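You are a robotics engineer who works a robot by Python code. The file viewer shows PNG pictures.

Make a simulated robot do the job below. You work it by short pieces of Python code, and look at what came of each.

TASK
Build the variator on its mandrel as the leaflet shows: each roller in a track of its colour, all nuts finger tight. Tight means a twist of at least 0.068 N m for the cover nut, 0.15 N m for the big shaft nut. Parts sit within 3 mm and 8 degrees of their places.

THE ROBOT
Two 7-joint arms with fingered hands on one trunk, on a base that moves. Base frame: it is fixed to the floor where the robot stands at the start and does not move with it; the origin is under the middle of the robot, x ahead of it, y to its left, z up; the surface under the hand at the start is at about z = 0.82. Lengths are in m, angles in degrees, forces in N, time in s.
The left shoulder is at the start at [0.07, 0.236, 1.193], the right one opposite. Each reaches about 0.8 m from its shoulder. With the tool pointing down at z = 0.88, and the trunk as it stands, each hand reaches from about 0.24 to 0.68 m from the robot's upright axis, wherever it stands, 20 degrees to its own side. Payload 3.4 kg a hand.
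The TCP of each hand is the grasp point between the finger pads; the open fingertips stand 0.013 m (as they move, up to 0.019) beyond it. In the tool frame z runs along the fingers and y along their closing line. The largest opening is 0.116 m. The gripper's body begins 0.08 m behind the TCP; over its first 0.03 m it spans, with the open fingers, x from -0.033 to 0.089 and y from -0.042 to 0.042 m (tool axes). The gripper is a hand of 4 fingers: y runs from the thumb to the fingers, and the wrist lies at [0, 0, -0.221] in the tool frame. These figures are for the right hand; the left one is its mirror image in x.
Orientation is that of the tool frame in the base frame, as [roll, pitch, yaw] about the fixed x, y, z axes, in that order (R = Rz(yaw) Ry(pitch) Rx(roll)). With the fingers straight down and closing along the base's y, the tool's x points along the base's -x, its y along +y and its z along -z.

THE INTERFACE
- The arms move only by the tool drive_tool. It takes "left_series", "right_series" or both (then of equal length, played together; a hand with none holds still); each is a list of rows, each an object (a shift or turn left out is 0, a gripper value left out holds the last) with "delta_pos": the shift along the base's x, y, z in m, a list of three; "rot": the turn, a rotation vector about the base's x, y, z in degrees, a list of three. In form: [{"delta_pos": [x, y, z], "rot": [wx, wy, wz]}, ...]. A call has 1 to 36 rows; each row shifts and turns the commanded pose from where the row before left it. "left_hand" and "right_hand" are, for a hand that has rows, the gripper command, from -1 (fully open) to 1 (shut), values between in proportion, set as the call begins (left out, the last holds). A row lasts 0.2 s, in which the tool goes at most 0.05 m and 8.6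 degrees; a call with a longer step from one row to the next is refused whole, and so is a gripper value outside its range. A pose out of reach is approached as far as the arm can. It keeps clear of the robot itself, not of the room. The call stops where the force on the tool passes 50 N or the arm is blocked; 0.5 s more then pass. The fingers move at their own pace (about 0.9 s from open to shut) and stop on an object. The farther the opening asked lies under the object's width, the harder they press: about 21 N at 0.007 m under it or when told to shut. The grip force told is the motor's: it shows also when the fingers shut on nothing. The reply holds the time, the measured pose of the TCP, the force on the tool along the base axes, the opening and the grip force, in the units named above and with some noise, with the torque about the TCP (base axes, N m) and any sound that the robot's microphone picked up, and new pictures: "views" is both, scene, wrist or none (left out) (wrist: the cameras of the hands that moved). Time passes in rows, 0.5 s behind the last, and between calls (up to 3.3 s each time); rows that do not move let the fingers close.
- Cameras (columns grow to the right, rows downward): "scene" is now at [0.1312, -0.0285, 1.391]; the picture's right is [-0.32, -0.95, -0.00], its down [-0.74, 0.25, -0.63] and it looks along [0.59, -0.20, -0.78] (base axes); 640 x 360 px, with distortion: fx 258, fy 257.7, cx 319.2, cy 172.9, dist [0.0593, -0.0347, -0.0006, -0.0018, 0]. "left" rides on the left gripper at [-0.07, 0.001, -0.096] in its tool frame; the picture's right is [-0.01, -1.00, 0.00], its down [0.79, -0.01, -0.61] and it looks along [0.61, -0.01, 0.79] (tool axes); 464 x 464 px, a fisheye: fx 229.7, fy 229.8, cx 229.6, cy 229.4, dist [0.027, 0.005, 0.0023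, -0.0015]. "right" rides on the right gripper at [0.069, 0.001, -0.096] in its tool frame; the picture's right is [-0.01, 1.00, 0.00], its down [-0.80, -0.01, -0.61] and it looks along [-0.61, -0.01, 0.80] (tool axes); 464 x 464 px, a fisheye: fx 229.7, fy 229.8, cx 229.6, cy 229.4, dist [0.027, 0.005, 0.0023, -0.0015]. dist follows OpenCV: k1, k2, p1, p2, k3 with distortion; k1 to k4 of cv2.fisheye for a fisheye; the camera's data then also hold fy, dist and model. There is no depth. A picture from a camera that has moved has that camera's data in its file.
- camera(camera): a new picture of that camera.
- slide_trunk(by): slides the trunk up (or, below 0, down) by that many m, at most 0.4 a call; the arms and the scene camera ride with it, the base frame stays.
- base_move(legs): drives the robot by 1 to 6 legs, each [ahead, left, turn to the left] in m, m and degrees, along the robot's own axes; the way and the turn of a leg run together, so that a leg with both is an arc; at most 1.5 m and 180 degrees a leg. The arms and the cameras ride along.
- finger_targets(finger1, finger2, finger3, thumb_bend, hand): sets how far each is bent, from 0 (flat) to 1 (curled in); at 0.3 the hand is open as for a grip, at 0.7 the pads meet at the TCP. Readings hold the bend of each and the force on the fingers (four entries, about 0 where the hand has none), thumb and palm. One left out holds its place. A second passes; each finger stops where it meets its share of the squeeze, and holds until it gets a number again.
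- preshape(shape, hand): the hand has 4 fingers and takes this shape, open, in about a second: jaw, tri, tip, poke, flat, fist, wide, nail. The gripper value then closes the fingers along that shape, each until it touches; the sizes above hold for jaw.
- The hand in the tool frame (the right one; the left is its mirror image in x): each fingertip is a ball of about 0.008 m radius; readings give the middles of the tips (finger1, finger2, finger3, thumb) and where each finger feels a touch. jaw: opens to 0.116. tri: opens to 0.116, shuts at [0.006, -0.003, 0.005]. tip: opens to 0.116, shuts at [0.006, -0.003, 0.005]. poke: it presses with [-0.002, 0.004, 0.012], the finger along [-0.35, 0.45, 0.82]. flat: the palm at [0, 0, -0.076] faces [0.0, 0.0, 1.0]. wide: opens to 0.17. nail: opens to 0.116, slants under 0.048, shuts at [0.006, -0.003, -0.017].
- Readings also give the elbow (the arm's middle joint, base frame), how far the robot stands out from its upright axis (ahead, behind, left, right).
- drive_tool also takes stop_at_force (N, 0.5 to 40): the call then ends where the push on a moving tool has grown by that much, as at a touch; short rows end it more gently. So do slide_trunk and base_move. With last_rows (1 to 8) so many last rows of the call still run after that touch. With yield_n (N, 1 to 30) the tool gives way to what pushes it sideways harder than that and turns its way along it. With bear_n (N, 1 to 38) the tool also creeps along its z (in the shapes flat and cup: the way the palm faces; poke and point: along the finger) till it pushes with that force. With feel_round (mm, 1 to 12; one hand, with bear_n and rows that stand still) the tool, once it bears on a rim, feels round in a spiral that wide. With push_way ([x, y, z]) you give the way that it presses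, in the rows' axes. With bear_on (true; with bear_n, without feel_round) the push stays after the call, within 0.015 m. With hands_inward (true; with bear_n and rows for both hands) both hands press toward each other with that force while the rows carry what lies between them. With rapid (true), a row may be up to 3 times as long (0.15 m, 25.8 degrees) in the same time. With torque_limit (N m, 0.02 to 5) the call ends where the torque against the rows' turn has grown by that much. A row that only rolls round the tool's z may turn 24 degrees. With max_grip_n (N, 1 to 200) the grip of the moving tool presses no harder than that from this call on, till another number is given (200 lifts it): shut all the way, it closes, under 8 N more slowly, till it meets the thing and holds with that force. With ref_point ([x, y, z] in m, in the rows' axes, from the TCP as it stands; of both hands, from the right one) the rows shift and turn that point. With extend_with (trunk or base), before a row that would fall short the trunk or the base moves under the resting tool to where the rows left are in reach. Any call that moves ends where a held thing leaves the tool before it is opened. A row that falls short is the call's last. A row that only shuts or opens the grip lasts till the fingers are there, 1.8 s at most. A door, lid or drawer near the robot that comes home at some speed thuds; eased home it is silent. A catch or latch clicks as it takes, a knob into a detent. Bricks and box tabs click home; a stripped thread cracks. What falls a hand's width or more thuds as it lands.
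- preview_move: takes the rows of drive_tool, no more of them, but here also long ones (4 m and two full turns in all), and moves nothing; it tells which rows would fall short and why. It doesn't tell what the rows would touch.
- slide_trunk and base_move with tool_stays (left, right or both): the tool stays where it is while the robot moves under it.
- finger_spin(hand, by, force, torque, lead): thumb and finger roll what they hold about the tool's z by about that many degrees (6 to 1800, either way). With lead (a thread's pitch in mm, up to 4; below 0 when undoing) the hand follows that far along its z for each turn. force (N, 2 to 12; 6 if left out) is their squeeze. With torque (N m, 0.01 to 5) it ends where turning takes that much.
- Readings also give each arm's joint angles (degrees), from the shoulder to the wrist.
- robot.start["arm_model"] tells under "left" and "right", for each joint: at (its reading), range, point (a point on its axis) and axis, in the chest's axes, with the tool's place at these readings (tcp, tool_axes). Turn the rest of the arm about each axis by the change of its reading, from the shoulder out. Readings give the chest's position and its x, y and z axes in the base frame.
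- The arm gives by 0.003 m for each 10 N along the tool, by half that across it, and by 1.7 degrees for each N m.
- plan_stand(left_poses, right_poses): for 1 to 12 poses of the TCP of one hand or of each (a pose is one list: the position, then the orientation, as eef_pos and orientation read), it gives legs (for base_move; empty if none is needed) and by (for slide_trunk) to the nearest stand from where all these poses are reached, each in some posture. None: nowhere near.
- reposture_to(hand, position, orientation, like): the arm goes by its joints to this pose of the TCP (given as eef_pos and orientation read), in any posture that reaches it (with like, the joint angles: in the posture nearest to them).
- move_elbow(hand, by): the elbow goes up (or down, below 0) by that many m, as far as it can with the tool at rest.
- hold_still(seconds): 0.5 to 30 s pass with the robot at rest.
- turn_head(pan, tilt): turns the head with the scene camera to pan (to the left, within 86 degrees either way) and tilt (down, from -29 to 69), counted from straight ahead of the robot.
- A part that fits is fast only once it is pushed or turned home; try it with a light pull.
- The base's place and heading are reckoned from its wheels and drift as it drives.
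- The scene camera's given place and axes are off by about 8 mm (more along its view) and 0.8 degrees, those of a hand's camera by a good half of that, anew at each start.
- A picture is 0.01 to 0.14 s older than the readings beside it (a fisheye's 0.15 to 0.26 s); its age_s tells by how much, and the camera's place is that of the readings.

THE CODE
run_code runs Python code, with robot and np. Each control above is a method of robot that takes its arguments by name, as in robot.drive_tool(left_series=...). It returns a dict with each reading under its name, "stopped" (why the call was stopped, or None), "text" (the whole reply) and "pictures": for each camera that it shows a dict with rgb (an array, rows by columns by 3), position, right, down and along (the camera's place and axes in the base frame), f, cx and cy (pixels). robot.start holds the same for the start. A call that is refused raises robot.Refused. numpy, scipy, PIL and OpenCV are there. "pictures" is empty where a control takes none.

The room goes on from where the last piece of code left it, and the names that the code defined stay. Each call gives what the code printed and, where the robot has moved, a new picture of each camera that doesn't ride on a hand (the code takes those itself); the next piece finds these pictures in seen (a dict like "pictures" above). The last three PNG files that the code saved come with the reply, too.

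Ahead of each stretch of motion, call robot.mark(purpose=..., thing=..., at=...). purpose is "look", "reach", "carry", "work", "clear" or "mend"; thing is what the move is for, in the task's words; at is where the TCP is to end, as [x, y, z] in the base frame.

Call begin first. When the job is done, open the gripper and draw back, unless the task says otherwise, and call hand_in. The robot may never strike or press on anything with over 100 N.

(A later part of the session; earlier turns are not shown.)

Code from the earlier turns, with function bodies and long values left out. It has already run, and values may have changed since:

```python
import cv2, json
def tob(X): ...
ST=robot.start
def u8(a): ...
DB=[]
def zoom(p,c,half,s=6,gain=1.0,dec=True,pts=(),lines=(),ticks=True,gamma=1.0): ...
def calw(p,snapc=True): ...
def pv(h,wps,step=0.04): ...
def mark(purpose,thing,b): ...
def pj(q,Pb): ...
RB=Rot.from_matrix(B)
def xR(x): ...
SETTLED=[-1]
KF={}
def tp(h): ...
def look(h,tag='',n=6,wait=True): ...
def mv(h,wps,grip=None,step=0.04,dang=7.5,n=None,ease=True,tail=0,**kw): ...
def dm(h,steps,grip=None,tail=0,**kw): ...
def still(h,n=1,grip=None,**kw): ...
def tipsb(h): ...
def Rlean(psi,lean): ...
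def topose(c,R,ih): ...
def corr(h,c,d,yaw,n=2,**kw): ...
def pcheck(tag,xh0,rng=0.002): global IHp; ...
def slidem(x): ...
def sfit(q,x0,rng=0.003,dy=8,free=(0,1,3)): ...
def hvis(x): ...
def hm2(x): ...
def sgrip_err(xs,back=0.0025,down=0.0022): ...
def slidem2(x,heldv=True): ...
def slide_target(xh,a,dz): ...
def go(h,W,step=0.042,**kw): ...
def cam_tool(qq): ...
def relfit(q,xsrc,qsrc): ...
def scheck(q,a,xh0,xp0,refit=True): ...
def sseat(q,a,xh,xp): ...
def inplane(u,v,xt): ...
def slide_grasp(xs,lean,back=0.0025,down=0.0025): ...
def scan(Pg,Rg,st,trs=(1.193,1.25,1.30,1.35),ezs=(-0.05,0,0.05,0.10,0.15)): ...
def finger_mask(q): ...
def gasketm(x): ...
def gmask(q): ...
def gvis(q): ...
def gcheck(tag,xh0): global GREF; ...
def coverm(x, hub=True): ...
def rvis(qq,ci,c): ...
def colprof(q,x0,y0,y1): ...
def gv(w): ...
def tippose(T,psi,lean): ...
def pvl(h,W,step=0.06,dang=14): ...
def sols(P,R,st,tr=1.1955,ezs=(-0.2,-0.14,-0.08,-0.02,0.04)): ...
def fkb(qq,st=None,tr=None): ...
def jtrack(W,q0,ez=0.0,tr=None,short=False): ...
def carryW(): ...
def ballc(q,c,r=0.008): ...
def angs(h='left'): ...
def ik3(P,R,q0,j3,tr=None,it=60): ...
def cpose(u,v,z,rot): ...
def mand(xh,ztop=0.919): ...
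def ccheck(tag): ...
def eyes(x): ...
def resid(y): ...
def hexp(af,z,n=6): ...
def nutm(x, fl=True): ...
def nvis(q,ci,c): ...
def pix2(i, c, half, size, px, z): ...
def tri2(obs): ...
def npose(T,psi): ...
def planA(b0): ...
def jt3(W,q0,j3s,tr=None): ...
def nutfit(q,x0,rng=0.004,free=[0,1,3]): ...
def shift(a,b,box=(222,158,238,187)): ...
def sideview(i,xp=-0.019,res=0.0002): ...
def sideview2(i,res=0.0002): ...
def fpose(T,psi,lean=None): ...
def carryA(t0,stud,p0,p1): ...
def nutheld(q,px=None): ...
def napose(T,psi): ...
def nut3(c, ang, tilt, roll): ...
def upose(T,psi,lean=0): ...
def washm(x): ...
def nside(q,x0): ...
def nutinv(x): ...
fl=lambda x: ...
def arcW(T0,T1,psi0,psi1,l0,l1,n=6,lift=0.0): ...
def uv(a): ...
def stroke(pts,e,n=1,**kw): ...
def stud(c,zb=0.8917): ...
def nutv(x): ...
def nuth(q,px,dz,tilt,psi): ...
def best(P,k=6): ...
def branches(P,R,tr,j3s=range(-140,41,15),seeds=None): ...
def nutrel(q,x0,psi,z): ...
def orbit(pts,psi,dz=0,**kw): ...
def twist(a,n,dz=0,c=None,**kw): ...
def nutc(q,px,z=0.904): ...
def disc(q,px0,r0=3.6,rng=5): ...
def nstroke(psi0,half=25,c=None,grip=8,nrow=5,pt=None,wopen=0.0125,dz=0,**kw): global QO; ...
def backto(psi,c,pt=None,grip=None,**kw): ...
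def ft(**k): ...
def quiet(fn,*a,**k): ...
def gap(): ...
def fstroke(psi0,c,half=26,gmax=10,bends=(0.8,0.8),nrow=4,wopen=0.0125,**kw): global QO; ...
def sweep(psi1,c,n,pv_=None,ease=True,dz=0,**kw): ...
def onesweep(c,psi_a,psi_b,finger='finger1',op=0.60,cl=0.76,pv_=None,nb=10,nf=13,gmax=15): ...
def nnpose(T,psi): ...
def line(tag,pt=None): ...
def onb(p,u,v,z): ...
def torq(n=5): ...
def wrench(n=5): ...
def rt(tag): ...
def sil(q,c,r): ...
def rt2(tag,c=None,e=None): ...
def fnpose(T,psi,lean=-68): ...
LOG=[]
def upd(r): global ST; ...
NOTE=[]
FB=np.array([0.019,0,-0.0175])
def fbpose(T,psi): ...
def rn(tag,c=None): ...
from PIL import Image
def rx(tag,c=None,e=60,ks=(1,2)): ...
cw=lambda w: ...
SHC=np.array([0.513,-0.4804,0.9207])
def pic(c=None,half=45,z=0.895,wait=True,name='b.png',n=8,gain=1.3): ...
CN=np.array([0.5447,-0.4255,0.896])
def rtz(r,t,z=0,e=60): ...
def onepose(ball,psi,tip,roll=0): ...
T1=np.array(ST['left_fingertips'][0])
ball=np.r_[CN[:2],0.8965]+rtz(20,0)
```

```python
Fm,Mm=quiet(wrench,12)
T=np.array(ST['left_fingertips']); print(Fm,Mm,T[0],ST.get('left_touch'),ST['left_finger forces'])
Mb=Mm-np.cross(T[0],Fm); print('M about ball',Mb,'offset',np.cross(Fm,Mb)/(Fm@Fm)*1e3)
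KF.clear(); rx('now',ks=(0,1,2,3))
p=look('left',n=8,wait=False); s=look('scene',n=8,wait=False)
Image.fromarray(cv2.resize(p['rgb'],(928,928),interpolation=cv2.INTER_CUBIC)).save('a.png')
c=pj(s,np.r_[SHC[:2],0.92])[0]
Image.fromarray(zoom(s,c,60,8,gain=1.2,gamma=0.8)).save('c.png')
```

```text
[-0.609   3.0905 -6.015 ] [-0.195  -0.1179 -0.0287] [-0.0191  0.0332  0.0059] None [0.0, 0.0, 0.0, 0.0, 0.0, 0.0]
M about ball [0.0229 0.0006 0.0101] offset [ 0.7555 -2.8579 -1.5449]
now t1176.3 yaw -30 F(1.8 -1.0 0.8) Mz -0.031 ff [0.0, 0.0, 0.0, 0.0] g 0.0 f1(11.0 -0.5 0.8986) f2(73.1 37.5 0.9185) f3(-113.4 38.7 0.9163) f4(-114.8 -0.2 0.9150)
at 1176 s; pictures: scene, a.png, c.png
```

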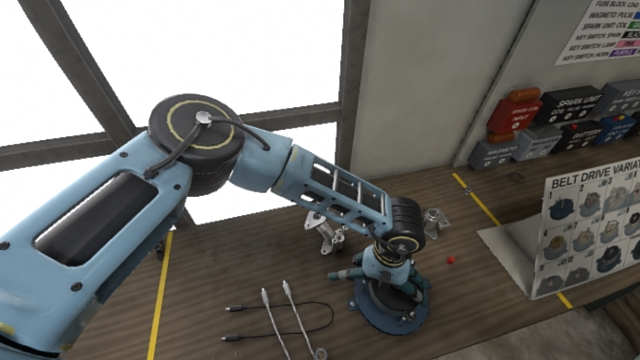

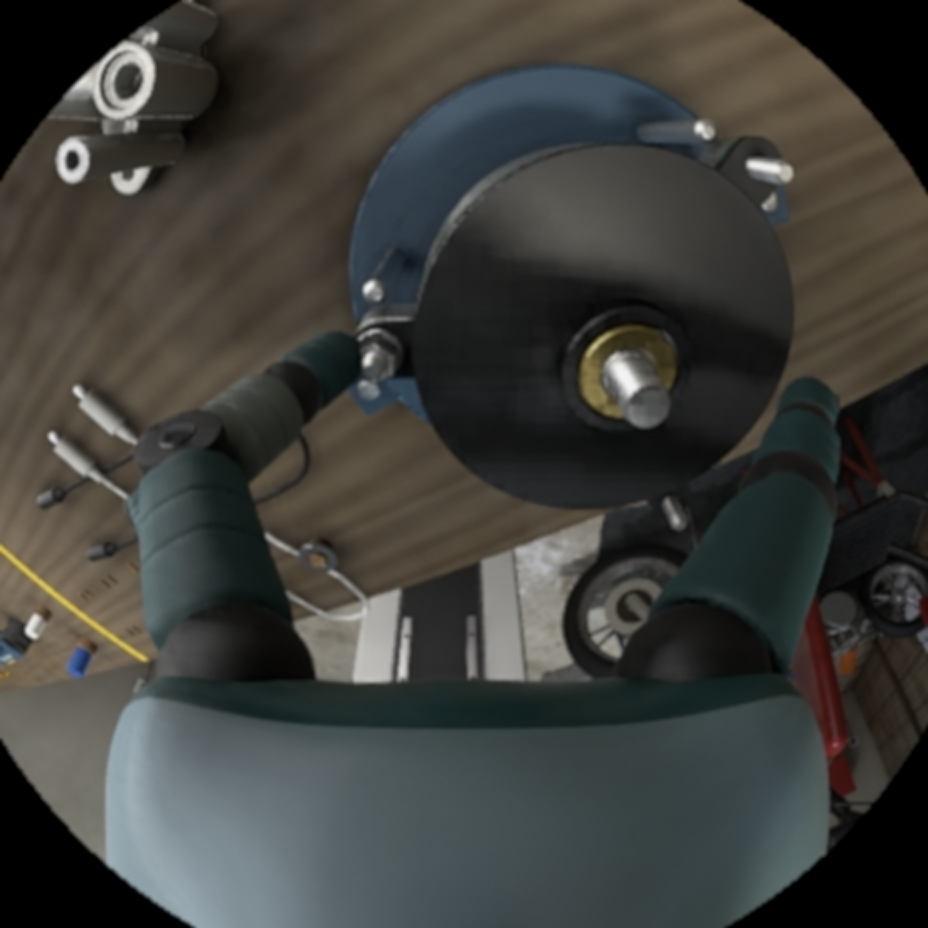

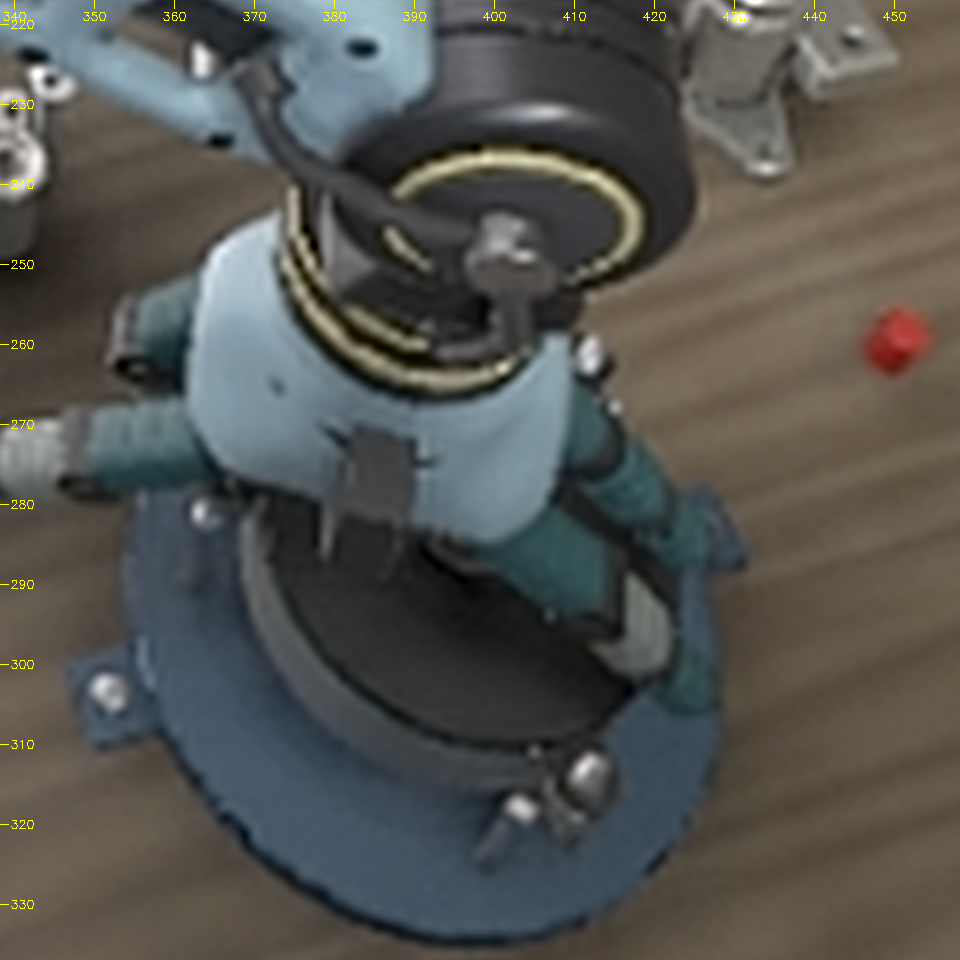

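```python
for r in LOG[-24:]:
    print(r['t'],r['left_eef_pos'],r['left_orientation'],np.round(tob(r.get('left_mean force',r['left_contact_force'])),1),np.round(tob(r['left_contact_force']),1),r['left_moment'],r['left_finger forces'][0],r['left_fingertips'][0],r['left_bend'][0],r.get('left_touch'),r['chest position'][2],r['left_gripper_force'])
```

```text
1158.2 [0.3994, -0.5363, 0.9] [179.9, 0.0, 137.0] [-0.1  0.3 -0. ] [-0.1 -0.5  0.1] [0.01, 0.02, -0.01] 0.0 [-0.019, 0.029, 0.0041] 0.55 None 1.2679 0.2
1158.9 [0.398, -0.5372, 0.8994] [179.9, 0.0, 137.0] [0.1 0.7 0.4] [-0.2  0.8  0.8] [0.03, -0.04, 0.01] 0.1 [-0.0194, 0.0297, 0.0056] 0.55 None 1.2679 0.0
1159.7 [0.3983, -0.5373, 0.8997] [179.8, 0.1, 137.0] [0.1 0.5 0.7] [0.7 0.4 0.8] [0.03, -0.05, 0.01] 0.0 [-0.0184, 0.0306, 0.0055] 0.54 None 1.2679 0.1
1160.4 [0.3966, -0.5383, 0.9006] [179.8, 0.1, 137.0] [0.9 0.8 1.5] [-0.5  0.6  1.7] [0.01, -0.06, 0.01] 0.1 [-0.0193, 0.0309, 0.0043] 0.54 None 1.2679 0.0
1161.1 [0.3957, -0.5393, 0.9008] [179.8, 0.1, 137.0] [0.7 0.7 1.4] [1.6 0.9 1.5] [0.02, 0.01, 0.03] 0.2 [-0.0186, 0.0316, 0.0051] 0.54 None 1.2679 0.2
1162.0 [0.3954, -0.5393, 0.9002] [179.8, 0.1, 137.0] [1.6 1.4 1.9] [1.3 1.4 2.1] [0.05, -0.08, 0.02] 0.1 [-0.0186, 0.0316, 0.0051] 0.53 None 1.2679 0.0
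1162.5 [0.3954, -0.5393, 0.9002] [179.8, 0.1, 137.0] [0.9 1.2 1.7] [0.4 1.  2.1] [-0.03, -0.03, 0.02] 0.1 [-0.0186, 0.0316, 0.0051] 0.53 None 1.2679 0.0
1167.1 [0.3958, -0.5405, 0.9009] [179.8, 0.1, 137.0] [1.5 0.8 1.7] [1.  0.8 1.1] [-0.01, 0.01, 0.0] 0.0 [-0.0186, 0.0316, 0.0051] 0.53 None 1.2679 0.1
1167.8 [0.396, -0.5411, 0.9022] [179.8, 0.1, 137.0] [2.8 0.8 2.5] [3.5 0.5 3.5] [0.05, -0.12, -0.01] 0.3 [-0.0191, 0.0326, 0.0046] 0.53 None 1.2679 0.5
1168.5 [0.3952, -0.5411, 0.9027] [179.7, -0.1, 136.9] [3.2 0.5 0.6] [2.8 0.9 0.6] [0.05, 0.03, 0.02] 0.2 [-0.0191, 0.0326, 0.0046] 0.53 None 1.2683 0.3
1169.2 [0.3962, -0.5428, 0.9037] [179.7, 0.1, 137.1] [2.8 0.8 2.7] [2.2 0.8 1.8] [0.01, -0.07, 0.02] 0.3 [-0.0191, 0.0326, 0.0046] 0.53 None 1.2683 0.3
1169.8 [0.3953, -0.5415, 0.9048] [179.6, 0.1, 137.1] [2.3 1.6 5.1] [1.5 1.6 2.3] [-0.02, 0.04, 0.03] 0.2 [-0.0188, 0.0327, 0.0036] 0.53 None 1.2687 0.5
1170.5 [0.3951, -0.5419, 0.9045] [179.8, 0.0, 137.1] [2.  2.3 6.7] [1.8 3.3 6.9] [0.07, -0.25, 0.02] 0.0 [-0.019, 0.0339, 0.0039] 0.52 None 1.2688 0.0
1171.0 [0.395, -0.5419, 0.9047] [179.7, 0.1, 137.1] [1.9 2.7 7.4] [2.9 2.3 7.7] [0.07, -0.31, 0.01] 0.5 [-0.019, 0.0339, 0.0039] 0.52 [[-0.0169, 0.0283, 0.0076], None, None, None] 1.2687 0.1
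1171.5 [0.3949, -0.542, 0.9049] [179.7, 0.1, 137.1] [1.9 2.7 7.8] [0.5 2.3 7.8] [0.1, -0.34, 0.07] 0.2 [-0.019, 0.0338, 0.0058] 0.52 None 1.2687 0.3
1172.0 [0.3952, -0.5418, 0.9047] [179.7, 0.1, 137.1] [2.2 2.7 8.1] [2.  3.6 7.5] [0.1, -0.26, 0.07] 0.1 [-0.019, 0.0338, 0.0058] 0.52 None 1.2687 0.1
1172.5 [0.395, -0.542, 0.9045] [179.7, 0.1, 137.1] [2.  2.5 7.3] [2.3 2.3 6.7] [0.04, -0.29, 0.05] 0.2 [-0.019, 0.0338, 0.0058] 0.52 None 1.2687 0.2
1173.1 [0.395, -0.5419, 0.9043] [179.7, 0.0, 137.1] [1.9 2.7 6.7] [2.1 0.7 6.2] [0.06, -0.27, 0.02] 0.2 [-0.019, 0.0338, 0.0058] 0.52 None 1.2687 0.5
1173.6 [0.3964, -0.5429, 0.9046] [179.7, 0.0, 137.1] [2.  2.8 6.3] [2.  3.4 5.4] [0.09, -0.25, 0.0] 0.1 [-0.0189, 0.035, 0.0045] 0.52 None 1.2687 0.1
1174.2 [0.3964, -0.5429, 0.9045] [179.7, 0.0, 137.1] [2.3 2.5 5.8] [2.  2.7 6.7] [0.07, -0.22, 0.04] 0.0 [-0.0189, 0.035, 0.0045] 0.51 None 1.2687 0.2
1174.7 [0.3965, -0.5429, 0.9044] [179.8, 0.0, 137.1] [2.2 2.3 5.7] [2.  2.5 5.1] [0.07, -0.21, 0.07] 0.0 [-0.0189, 0.035, 0.0045] 0.51 None 1.2687 0.1
1175.2 [0.3964, -0.5429, 0.9045] [179.8, 0.0, 137.1] [2.  2.6 5.7] [1.9 2.1 4.9] [0.06, -0.21, -0.01] 0.1 [-0.0189, 0.035, 0.0045] 0.52 None 1.2687 0.1
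1175.7 [0.3951, -0.5419, 0.904] [179.9, 0.0, 137.0] [1.8 1.8 3.8] [ 1.6 -0.1  0.8] [0.02, 0.08, 0.02] 0.0 [-0.0191, 0.0345, 0.0054] 0.52 None 1.2678 0.1
1176.3 [0.3952, -0.5414, 0.9045] [180.0, -0.1, 137.0] [1.8 1.  0.8] [1.1 0.3 1.8] [0.0, -0.1, -0.02] 0.0 [-0.0191, 0.0332, 0.0059] 0.52 None 1.2679 0.0
at 1176 s; pictures: none, as the robot has not moved
```

```python
print(NOTE[-12:])
ims=[]
for k in range(8):
    upd(robot.hold_still(seconds=0.5+0.013*k))
    ps=[robot.camera(camera='left')['pictures']['left'] for _ in range(6)]
    ims.append([q['rgb'].astype(np.float32).mean(2) for q in ps])
    print(ST['t'],np.round(tob(ST['left_mean force']),1),ST['left_finger forces'][0],[q.get('age_s') for q in ps][:3])
SETTLED[0]=ST['t']
M=[np.mean(a,0) for a in ims]; ref=M[0]
def shift(a,b,box):
    x0,y0,x1,y1=box; w=np.eye(2,3,dtype=np.float32); w[0,2]=x0; w[1,2]=y0
    cc,w=cv2.findTransformECC(a[y0:y1,x0:x1].astype(np.float32),b.astype(np.float32),w,cv2.MOTION_TRANSLATION,(3,100,1e-6),None,1); return np.array([w[0,2]-x0,w[1,2]-y0])
bx={'post':(178,134,198,153),'nut':(184,163,203,186),'rim':(260,66,330,84),'hub':(280,150,345,185),'stud2':(368,75,400,95),'tab':(178,186,196,204)}
for m in M[1:]:
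    s={k:shift(ref,m,b) for k,b in bx.items()}
    print(' '.join('%s %s'%(k,np.round(v-(0 if k=='post' else s['post']),2)) for k,v in s.items()))
Image.fromarray(u8(np.vstack([np.hstack([cv2.resize(m[130:210,160:230],None,fx=4,fy=4,interpolation=cv2.INTER_CUBIC) for m in M[i:i+4]]) for i in (0,4)])*1.3)).save('a.png')
```

```text
[(1079.9, "stopped in row 12 (left hand): the force on the tool changed by as much as was asked; the commanded pose now lies on the row's line, as far along as the tool got")]
1177.0 [2.  1.2 1.4] 0.2 [0.195, 0.212, 0.209]
1177.8 [2.5 1.  0.9] 0.0 [0.202, 0.199, 0.206]
1178.6 [2.7 1.1 1.3] 0.1 [0.213, 0.186, 0.216]
1179.3 [2.3 0.5 1.2] 0.1 [0.186, 0.216, 0.199]
1180.3 [2.6 0.8 1.2] 0.2 [0.206, 0.206, 0.206]
1180.9 [2.3 1.1 1.3] 0.2 [0.207, 0.207, 0.207]
1181.5 [2.3 1.3 1.4] 0.2 [0.207, 0.207, 0.207]
1182.1 [2.4 1.1 1.1] 0.2 [0.204, 0.2, 0.2]
post [-0.11  0.33] nut [0.01 0.1 ] rim [0.19 0.02] hub [ 0.04 -0.04] stud2 [ 0.06 -0.1 ] tab [ 0.06 -0.29]
post [-0.12  0.28] nut [-0.09  0.16] rim [ 0.25 -0.04] hub [ 0.06 -0.04] stud2 [ 0.05 -0.14] tab [ 0.02 -0.09]
post [-0.14  0.34] nut [-0.02  0.09] rim [ 0.37 -0.06] hub [ 0.07 -0.2 ] stud2 [ 0.01 -0.24] tab [-0.12 -0.19]
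post [-0.21  0.19] nut [0.   0.21] rim [0.49 0.04] hub [ 0.17 -0.05] stud2 [ 0.14 -0.11] tab [-0.1   0.02]
post [-0.13  0.19] nut [-0.06  0.2 ] rim [ 0.72 -0.03] hub [ 0.09 -0.04] stud2 [ 0.17 -0.11] tab [-0.05 -0.11]
post [-0.22  0.16] nut [-0.02  0.3 ] rim [0.58 0.02] hub [ 0.21 -0.07] stud2 [ 0.19 -0.09] tab [-0.08  0.04]
post [-0.22  0.2 ] nut [-0.04  0.18] rim [0.46 0.02] hub [ 0.21 -0.12] stud2 [ 0.27 -0.12] tab [ 0.05 -0.09]
at 1182 s; pictures: scene, a.png
```

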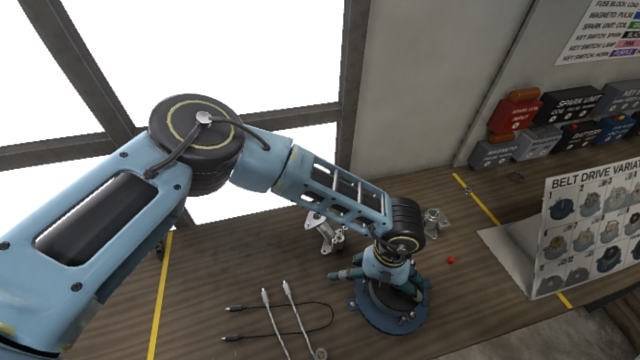

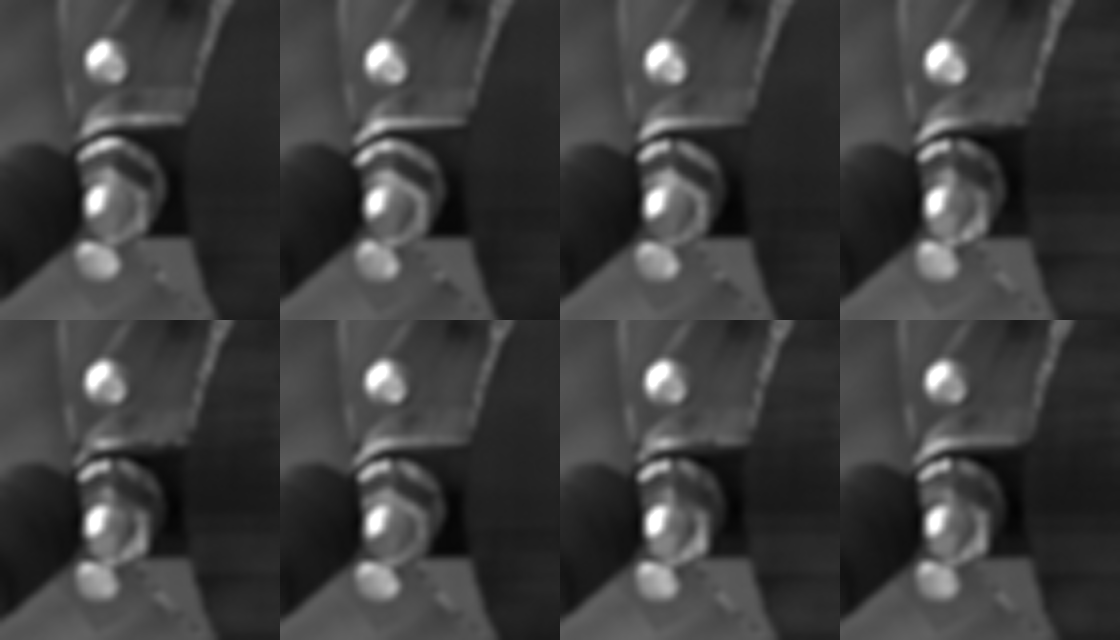

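```python
def seq(n=8,m=5):
    ims=[]
    for k in range(n):
        upd(robot.hold_still(seconds=0.5)); ims.append(np.mean([robot.camera(camera='left')['pictures']['left']['rgb'].astype(np.float32) for _ in range(m)],0))
    SETTLED[0]=ST['t']; return ims
M0=M
mark('look','cover nut',[0.522,-0.426,0.903])
quiet(dm,'left',[(rtz(9,0,-1),0,2)],tail=3); KF.clear(); rx('off',ks=(0,))
I=seq(8); M=[a.mean(2) for a in I]; ref=M[0]
bx={'post':(192,134,212,153),'nut':(195,163,218,186),'rim':(275,66,345,84),'hub':(295,150,360,185),'stud2':(378,78,410,98)}
for m in M[1:]:
    s={k:shift(ref,m,b) for k,b in bx.items()}
    print(' '.join('%s %s'%(k,np.round(v-(0 if k=='post' else s['post']),2)) for k,v in s.items()))
Image.fromarray(u8(np.vstack([np.hstack([cv2.resize(m[125:205,175:245],None,fx=4,fy=4,interpolation=cv2.INTER_CUBIC) for m in I[i:i+4]]) for i in (0,4)])*1.5)).save('a.png')
sd=np.std(np.array(M)/np.mean(M,(1,2),keepdims=True)*np.mean(M),0); sd0=np.std(np.array(M0[1:])/np.mean(M0[1:],(1,2),keepdims=True)*np.mean(M0),0)
Image.fromarray(u8(cv2.resize(np.hstack([sd0[20:280,140:440],sd[20:280,140:440]])*25,None,fx=2,fy=2))).save('b.png')
```

```text
off t1183.2 yaw -30 F(-0.1 -0.3 0.2) Mz -0.004 ff [0.1, 0.1, 0.0, 0.1] g 0.1 f1(15.1 -1.0 0.8961) 
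post [0.01 0.11] nut [-0.06  0.08] rim [-0.23  0.14] hub [0.04 0.  ] stud2 [0.06 0.05]
post [-0.03  0.08] nut [0.06 0.04] rim [-0.21  0.15] hub [ 0.08 -0.01] stud2 [0.1  0.03]
post [-0.06  0.14] nut [0.14 0.04] rim [-0.22  0.13] hub [ 0.08 -0.04] stud2 [0.07 0.01]
post [-0.04  0.13] nut [0.08 0.04] rim [-0.2   0.15] hub [ 0.05 -0.03] stud2 [0.09 0.02]
post [-0.02  0.13] nut [0.11 0.06] rim [-0.2   0.13] hub [ 0.06 -0.01] stud2 [0.07 0.01]
post [-0.04  0.14] nut [0.06 0.03] rim [-0.22  0.11] hub [ 0.05 -0.02] stud2 [0.1  0.01]
post [-0.01  0.14] nut [0.09 0.05] rim [-0.26  0.12] hub [ 0.04 -0.05] stud2 [0.02 0.01]
at 1187 s; pictures: scene, a.png, b.png
```

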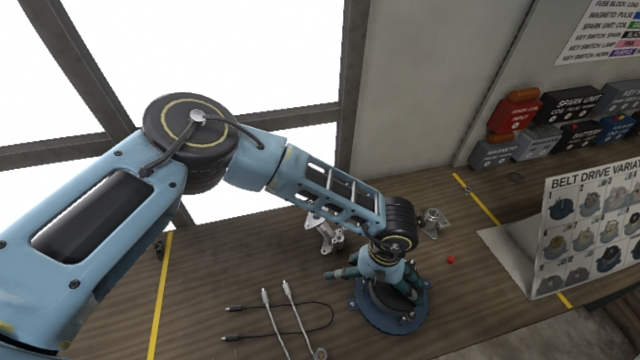

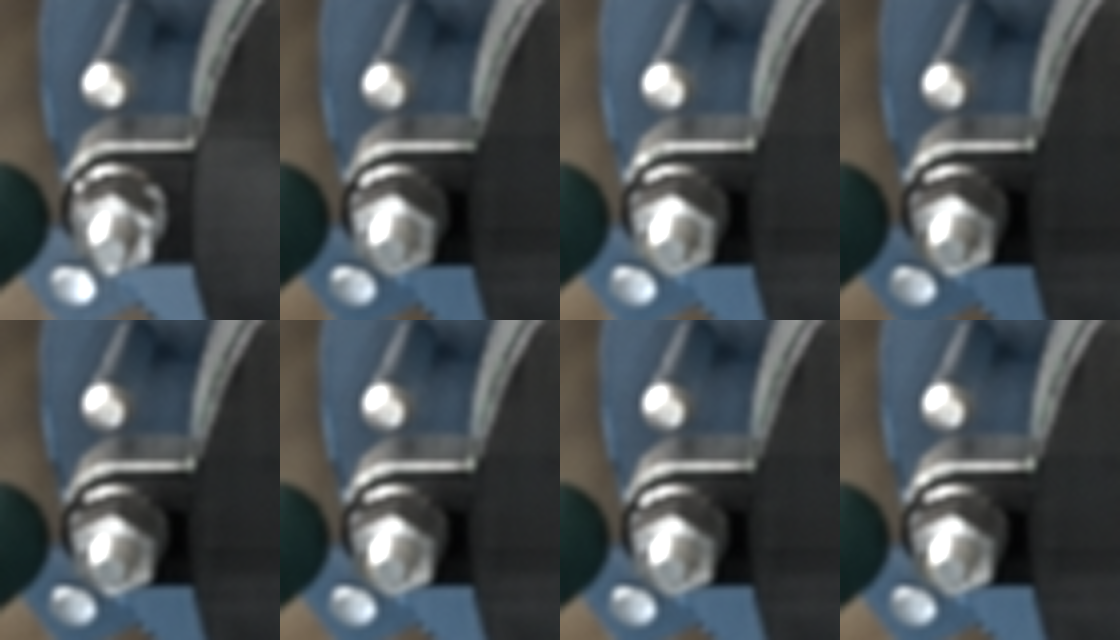

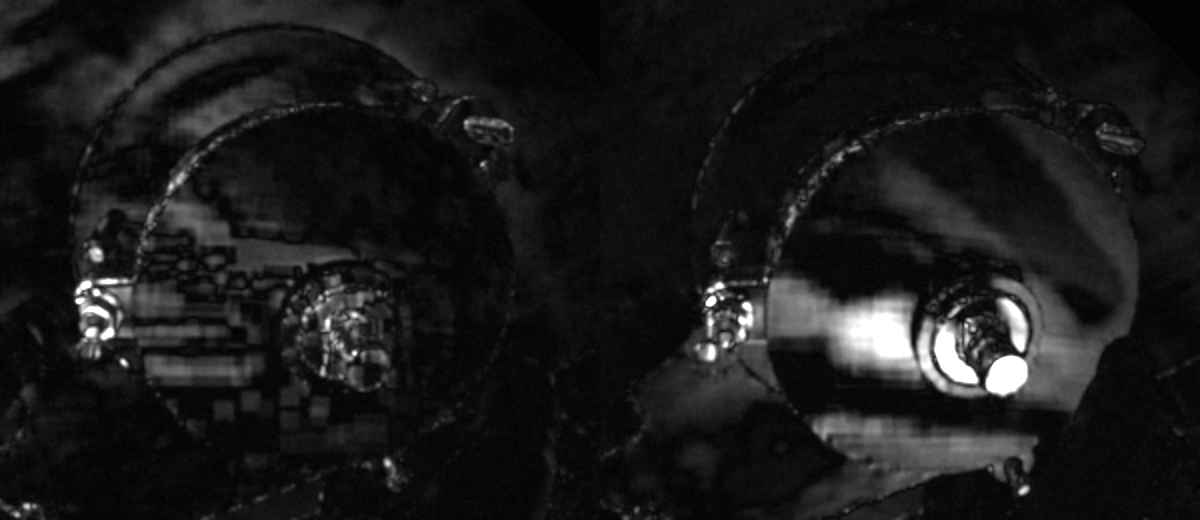

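```python
mark('work','cover nut',[0.512,-0.444,0.901])
strip=[]
def crop(p,half=32,s=4,c=None,z=0.896):
    c=CN if c is None else c; q=pj(p,np.r_[c[:2],z])[0]
    return zoom(p,q,half,s,gain=1.4,gamma=0.7,ticks=False,dec=False)
def sheet(strip,nc=4,name='a.png'):
    L=list(strip)
    while len(L)%nc: L.append(np.zeros_like(L[0]))
    Image.fromarray(np.vstack([np.hstack(L[i:i+nc]) for i in range(0,len(L),nc)])).save(name)
dz=0
for k in range(12):
    quiet(dm,'left',[(rtz(-2.2,0,dz),0,1)],tail=2); KF.clear(); F=rx('p%d'%(k+1),ks=(0,))
    SETTLED[0]=ST['t']; strip.append(crop(look('left',n=3)))
    zb=tipsb('left')[0,2]; dz=-0.8 if (zb>0.8972 and F[2]<7) else (0.5 if F[2]>9 else 0)
    if np.linalg.norm(F)>20 or tipsb('left')[0,2]>0.903: break
sheet(strip)
```

```text
p1 t1187.9 yaw -30 F(0.1 -0.1 0.5) Mz -0.011 ff [0.0, 0.1, 0.0, 0.0] g 0.1 f1(13.5 -1.2 0.8985) 
p2 t1188.8 yaw -30 F(0.3 -0.5 0.1) Mz -0.018 ff [0.1, 0.0, 0.1, 0.1] g 0.0 f1(11.6 -0.6 0.8964) 
p3 t1189.6 yaw -30 F(1.4 -0.8 0.9) Mz -0.020 ff [0.1, 0.0, 0.0, 0.1] g 0.2 f1(11.6 0.1 0.8973) 
p4 t1190.4 yaw -30 F(1.7 -0.9 1.7) Mz 0.019 ff [0.0, 0.0, 0.1, 0.0] g 0.0 f1(10.9 -0.6 0.8965) 
p5 t1191.4 yaw -30 F(2.7 -1.5 3.8) Mz -0.019 ff [0.0, 0.1, 0.1, 0.0] g 0.1 f1(9.7 -2.3 0.8976) 
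p6 t1192.3 yaw -30 F(3.7 -2.1 5.3) Mz -0.014 ff [0.0, 0.0, 0.1, 0.1] g 0.0 f1(8.1 -1.7 0.8962) 
p7 t1193.3 yaw -30 F(5.0 -2.6 5.0) Mz 0.023 ff [1.8, 0.0, 0.0, 0.0] g 1.3 f1(8.7 -2.3 0.8970)@[0.9 -3.2 1.0] 
p8 t1194.5 yaw -30 F(5.0 -2.0 4.3) Mz 0.022 ff [0.0, 0.0, 0.1, 0.0] g 0.0 f1(8.5 -1.3 0.8990) 
p9 t1195.6 yaw -30 F(5.4 -2.4 5.3) Mz -0.003 ff [0.1, 0.1, 0.0, 0.1] g 0.0 f1(8.7 -2.0 0.8973) 
p10 t1197.1 yaw -30 F(4.7 -2.8 5.2) Mz -0.055 ff [0.0, 0.0, 0.0, 0.1] g 0.0 f1(9.4 -2.2 0.8985) 
p11 t1198.7 yaw -30 F(4.5 -3.6 5.6) Mz 0.036 ff [1.5, 0.1, 0.0, 0.0] g 0.7 f1(9.6 -3.2 0.8966)@[0.5 -4.2 -0.7] 
p12 t1200.2 yaw -31 F(1.6 -16.4 5.2) Mz 0.322 ff [0.0, 0.0, 0.1, 0.0] g 0.2 f1(-5.1 -7.8 0.8960)
at 1200 s; pictures: scene, a.png
```

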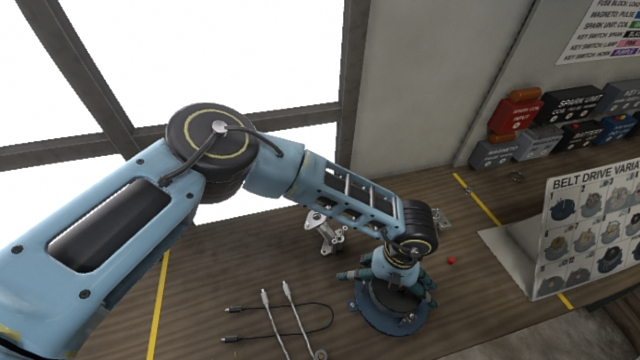

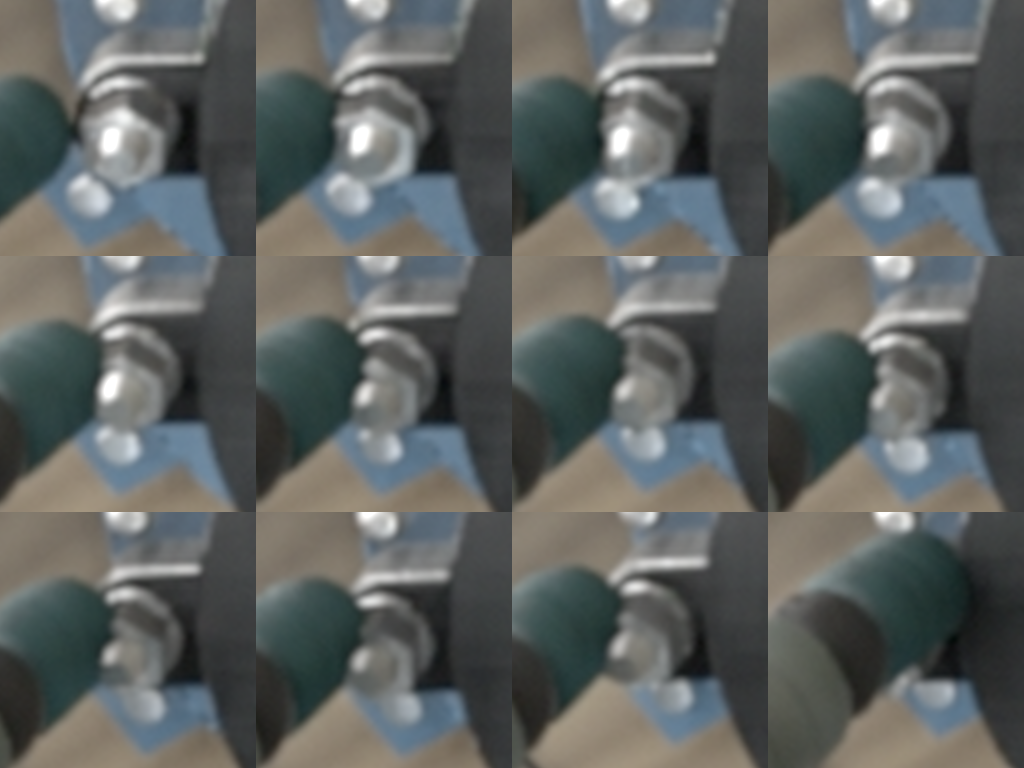

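```python
mark('mend','cover nut',[0.53,-0.445,0.92])
quiet(dm,'left',[(rtz(6,-7,3),0,1),(rtz(10,-2,12),0,1)],tail=2); KF.clear(); rx('off',ks=(0,1,2,3)); print(ST['left_bend'])
p=pic(half=40)
for r in LOG[-30:]:
    if 1187<r['t']: print(r['t'],r['left_eef_pos'],r['left_bend'][0],r['left_fingertips'][0],np.round(tob(r['left_contact_force']),1),np.round(tob(r.get('left_mean force',r['left_contact_force'])),1),r['left_finger forces'][0])
```

```text
off t1201.6 yaw -30 F(0.2 -0.9 -0.2) Mz 0.022 ff [0.1, 0.1, 0.0, 0.0] g 0.0 f1(3.1 -8.2 0.9097) f2(68.4 29.7 0.9273) f3(-118.1 30.9 0.9253) f4(-119.5 -8.1 0.9239) 
[0.55, 0.0, 0.0, 0.0]
1187.3 [0.4013, -0.5357, 0.9013] 0.54 [-0.0191, 0.0295, 0.0051] [-0.1  0.6  0.4] [ 0.1 -0.3 -0.2] 0.0
1187.9 [0.4005, -0.5377, 0.9033] 0.55 [-0.0191, 0.0295, 0.0051] [-0.1 -0.3  0.1] [0.2 0.1 0.5] 0.0
1188.8 [0.3984, -0.5394, 0.9015] 0.54 [-0.0186, 0.0298, 0.0053] [0.5 1.  1.4] [0.6 0.1 0.1] 0.1
1189.6 [0.3961, -0.5404, 0.9028] 0.53 [-0.0185, 0.0324, 0.0051] [ 1.8 -0.2  0.5] [1.4 0.8 0.9] 0.1
1190.4 [0.3956, -0.5409, 0.9016] 0.53 [-0.0192, 0.0332, 0.0055] [0.6 1.7 1.7] [1.6 1.  1.7] 0.0
1191.4 [0.3947, -0.5443, 0.9015] 0.52 [-0.019, 0.0347, 0.0049] [3.7 1.7 4.1] [2.6 1.6 3.8] 0.0
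1192.3 [0.3932, -0.5458, 0.9005] 0.51 [-0.0183, 0.0347, 0.0051] [4.7 2.3 8.7] [3.7 2.1 5.4] 0.0
1193.3 [0.3933, -0.548, 0.9007] 0.5 [-0.0189, 0.0374, 0.0037] [3.3 3.2 5.1] [4.8 3.  5. ] 1.8
1194.5 [0.3891, -0.5486, 0.9015] 0.48 [-0.0194, 0.0399, 0.0034] [3.4 3.7 3.7] [4.2 3.4 4.3] 0.0
1195.6 [0.3898, -0.5507, 0.9009] 0.47 [-0.0192, 0.0414, 0.0042] [4.1 3.  4.3] [4.8 3.4 5.3] 0.1
1197.1 [0.3889, -0.5511, 0.9007] 0.46 [-0.0189, 0.0432, 0.003] [5.4 2.6 7.6] [4.7 2.7 5.2] 0.0
1198.7 [0.3872, -0.555, 0.8988] 0.43 [-0.0188, 0.0474, 0.0028] [5.2 0.  4.7] [5.4 2.1 5.6] 1.5
1200.2 [0.3872, -0.5593, 0.899] 0.51 [-0.0191, 0.0354, 0.0036] [16.1 -5.5  4.2] [15.  -6.8  5.2] 0.0
1201.6 [0.3991, -0.5504, 0.9127] 0.55 [-0.019, 0.03, 0.0036] [-0.   0.5  0.8] [ 0.9 -0.3 -0.2] 0.1
1202.1 [0.3994, -0.5502, 0.9129] 0.55 [-0.019, 0.03, 0.0036] [ 0.4 -0.1 -0.2] [ 0.1 -0.   0.2] 0.1
at 1202 s; pictures: scene, b.png
```

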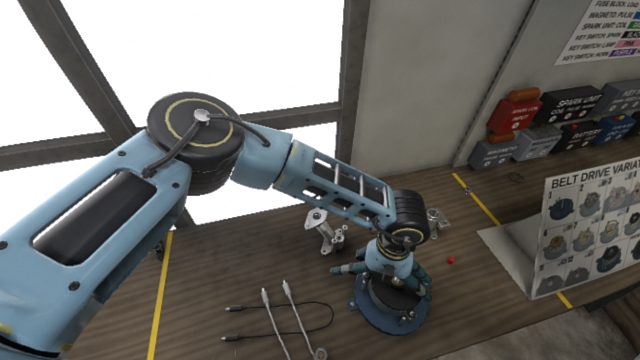

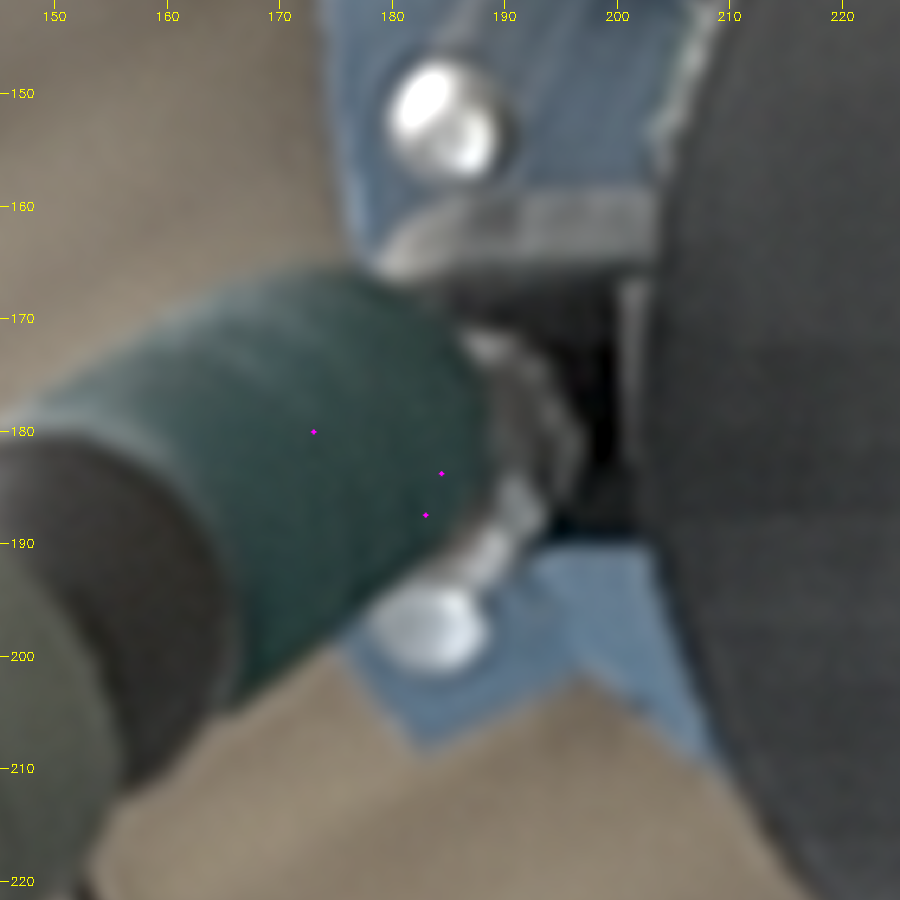

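```python
def fork(c,beta,b=6.8,z=0.901,L=20):
    T=np.r_[np.asarray(c[:2])+uv(beta)[:2]*b*1e-3,z]; R=Rlean(beta+180,-L); return topose(T,R,FB),R
W=[fork(CN,150,12,0.935,5),fork(CN,105,12,0.92),fork(CN,105),fork(CN,60),fork(CN,15)]
r=pv('left',W,0.042); print(ST['left_joint angles'])
jt3(W,ST['left_joint angles'],[-120])
```

```text
preview left : every row is in reach
[94.3, -2.2, -118.3, 86.8, -83.2, 61.8, -8.9]
[97, 2, -120, 91, -88, 60, -7] m 25 e 0.000 tcp [ 0.552 -0.43   0.919] wrist [ 0.535 -0.42   1.14 ] elb [ 0.6  -0.16  1.29]
[93, 13, -120, 103, -112, 47, -38] m 27 e 0.000 tcp [ 0.548 -0.437  0.91 ] wrist [ 0.528 -0.364  1.118] elb [ 0.62 -0.11  1.27]
[89, 11, -120, 100, -114, 47, -39] m 27 e 0.000 tcp [ 0.549 -0.442  0.891] wrist [ 0.53  -0.369  1.099] elb [ 0.62 -0.12  1.25]
[89, 12, -120, 93, -85, 41, -109] m 27 e 0.000 tcp [ 0.536 -0.44   0.891] wrist [ 0.574 -0.375  1.099] elb [ 0.62 -0.11  1.25]
[89, 6, -120, 79, -62, 55, -170] m 2 e 0.000 tcp [ 0.528 -0.43   0.891] wrist [ 0.602 -0.41   1.099] elb [ 0.61 -0.14  1.25]
at 1202 s; pictures: scene
```

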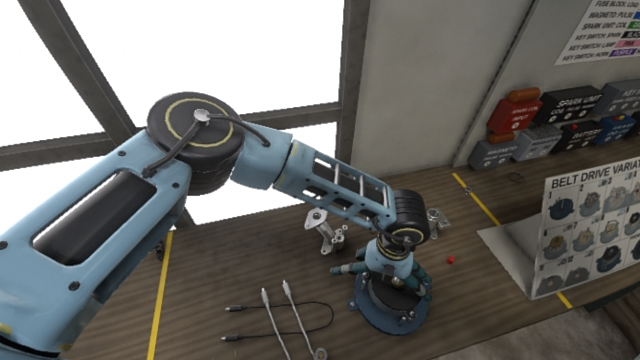

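```python
mark('reach','cover nut',fork(CN,105)[0])
quiet(dm,'left',[(rtz(6,0,22),0,1)])
upd(robot.preshape(shape='nail',hand='left')); KF.clear()
quiet(still,'left',1,grip=cw(0.012),max_grip_n=14)
go('left',[fork(CN,100,9,0.922),fork(CN,100,9,0.914)],tail=3); KF.clear(); rx('hover',ks=(0,1,2,3))
p=pic(half=40)
x0=[CN[0],CN[1],0.8977,0,0,0]
x=nutfit(p,x0,0.003); print(x)
```

```text
preview left : every row is in reach
left t=1208.7 at [ 0.5473 -0.4401  0.9041] yaw -80.0 tilt [  3.4 -19.3] F [ 0.4 -1.   0.1] M [-0.02 -0.04  0.  ] w 0.0114 g 0.0 j [  97    9 -126  103 -109   40  -41]
  >> stops so far: 1
hover t1208.7 yaw -80 F(-0.2 -0.2 -0.5) Mz 0.001 ff [0.1, 0.1, 0.0, 0.1] g 0.0 f1(-11.5 -27.0 0.9252) f2(15.6 -4.3 0.9124) f3(-2.1 16.3 0.9124) f4(-29.4 -6.7 0.9247) 
fit [0.5459, -0.427, 0.8977, -5.0431, 0.0, 0.0] n 41 med px 0.39 sd [0.21, 0.18, 4.41]
[ 0.5459 -0.427   0.8977 -5.0431  0.      0.    ]
at 1209 s; pictures: scene, b.png
```

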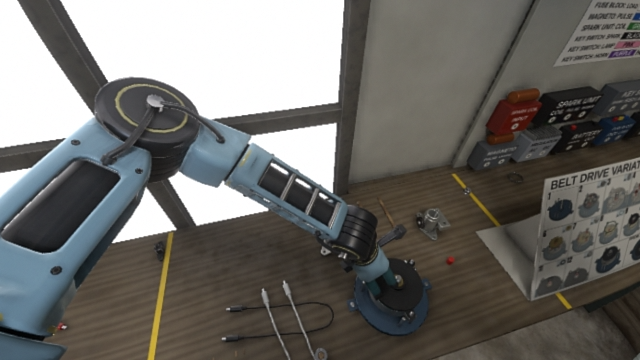

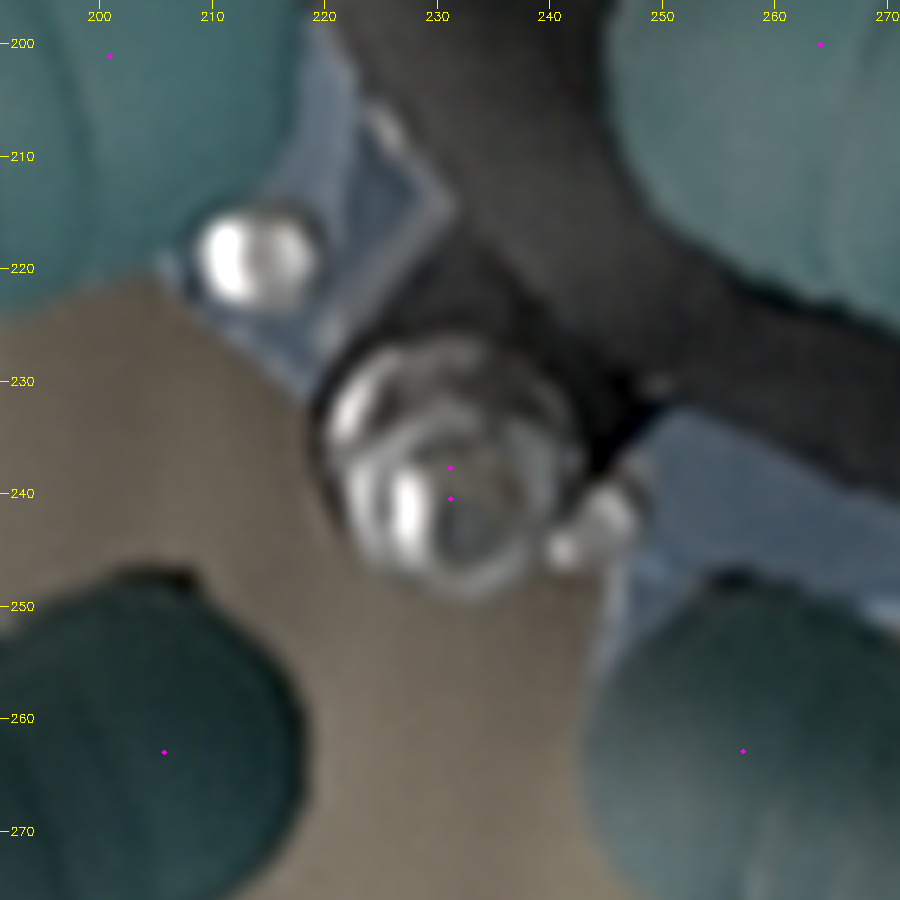

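```python
C1=CN+np.r_[uv(100)[:2]*0.0012,0]
def rf(tag,c,L=20):
    """fork readings: b = balls behind the axis, s = sideways, torque about the axis"""
    F=tob(ST['left_mean force'] if 'left_mean force' in ST else ST['left_contact_force']); M=tob(ST['left_moment']); b,R=tp('left'); Q=RB*R; y=Q.apply([0,1,0]); beta=np.degrees(np.arctan2(y[1],y[0]))+90
    e,t=uv(beta),uv(beta+90); tb=tipsb('left')-np.r_[c[:2],0]; Mz=M[2]-np.cross(np.r_[c[:2]-b[:2],0],F)[2]; ff=ST['left_finger forces']; tc=ST.get('left_touch') or [None]*4
    f=lambda v:'(%.1f %.1f %.4f)'%(v@e*1e3,v@t*1e3,v[2])
    print(tag,'t%.1f beta %.0f'%(ST['t'],(beta+180)%360-180),'F(%.1f %.1f %.1f) Mz %.3f'%(F@e,F@t,F[2],Mz),'ff',ff[1],ff[2],'g',ST['left_gripper_force'],'balls',f(tb[1]),f(tb[2]),'touch',*['-' if tc[k] is None else f(b+Q.apply(tc[k])-np.r_[c[:2],0]) for k in (1,2)],ST['stopped'] or ''); return np.array([F@e,F@t,F[2],Mz])
mark('work','cover nut',fork(C1,20)[0])
quiet(mv,'left',[fork(C1,100,6.5,0.9015)],step=0.005,tail=3); KF.clear(); rf('down',C1)
strip=[]; SETTLED[0]=ST['t']; strip.append(crop(look('left',n=4),s=7))
quiet(still,'left',5,grip=1.0,max_grip_n=10); KF.clear(); rf('shut',C1)
SETTLED[0]=ST['t']; strip.append(crop(look('left',n=4),s=7)); sheet(strip,2)
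```

```text
down t1210.7 beta 100 F(0.2 0.3 -0.1) Mz 0.005 ff 0.1 0.0 g 0.1 balls (6.5 -14.3 0.9013) (6.1 12.9 0.9014) touch - - 
shut t1212.5 beta 100 F(2.9 0.0 2.7) Mz 0.020 ff 0.3 0.0 g 10.0 balls (8.3 -8.6 0.9049) (8.0 6.9 0.9054) touch - -
at 1213 s; pictures: scene, a.png
```

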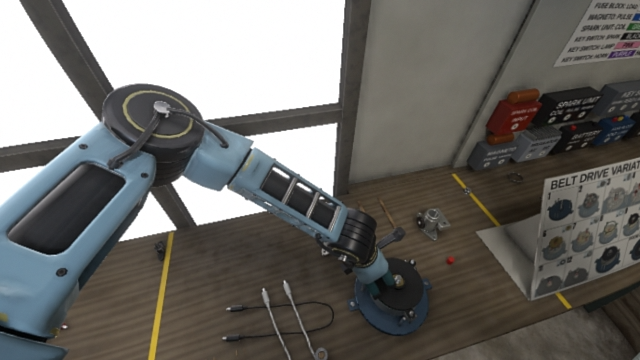

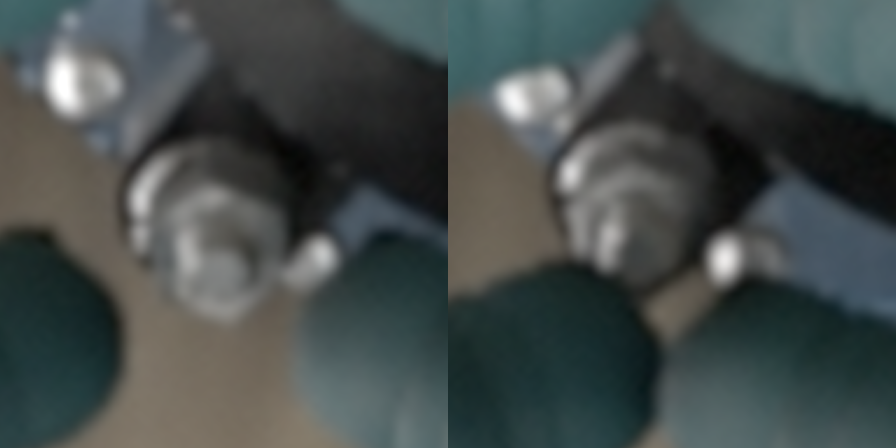

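```python
p=look('left',n=8); KF.clear(); rf('now',C1)
p0=calw(DB[-3]); p1=calw(DB[-2])
Image.fromarray(np.hstack([zoom(q,(232,240),50,5,gain=1.5,gamma=0.7) for q in (p0,p1,p)])).save('a.png')
Image.fromarray(np.hstack([cv2.resize(q['rgb'][40:340,80:380],None,fx=2,fy=2) for q in (p0,p)])).save('b.png')
```

```text
now t1212.5 beta 100 F(2.9 0.0 2.7) Mz 0.020 ff 0.3 0.0 g 10.0 balls (8.3 -8.6 0.9049) (8.0 6.9 0.9054) touch - -
at 1213 s; pictures: a.png, b.png
```

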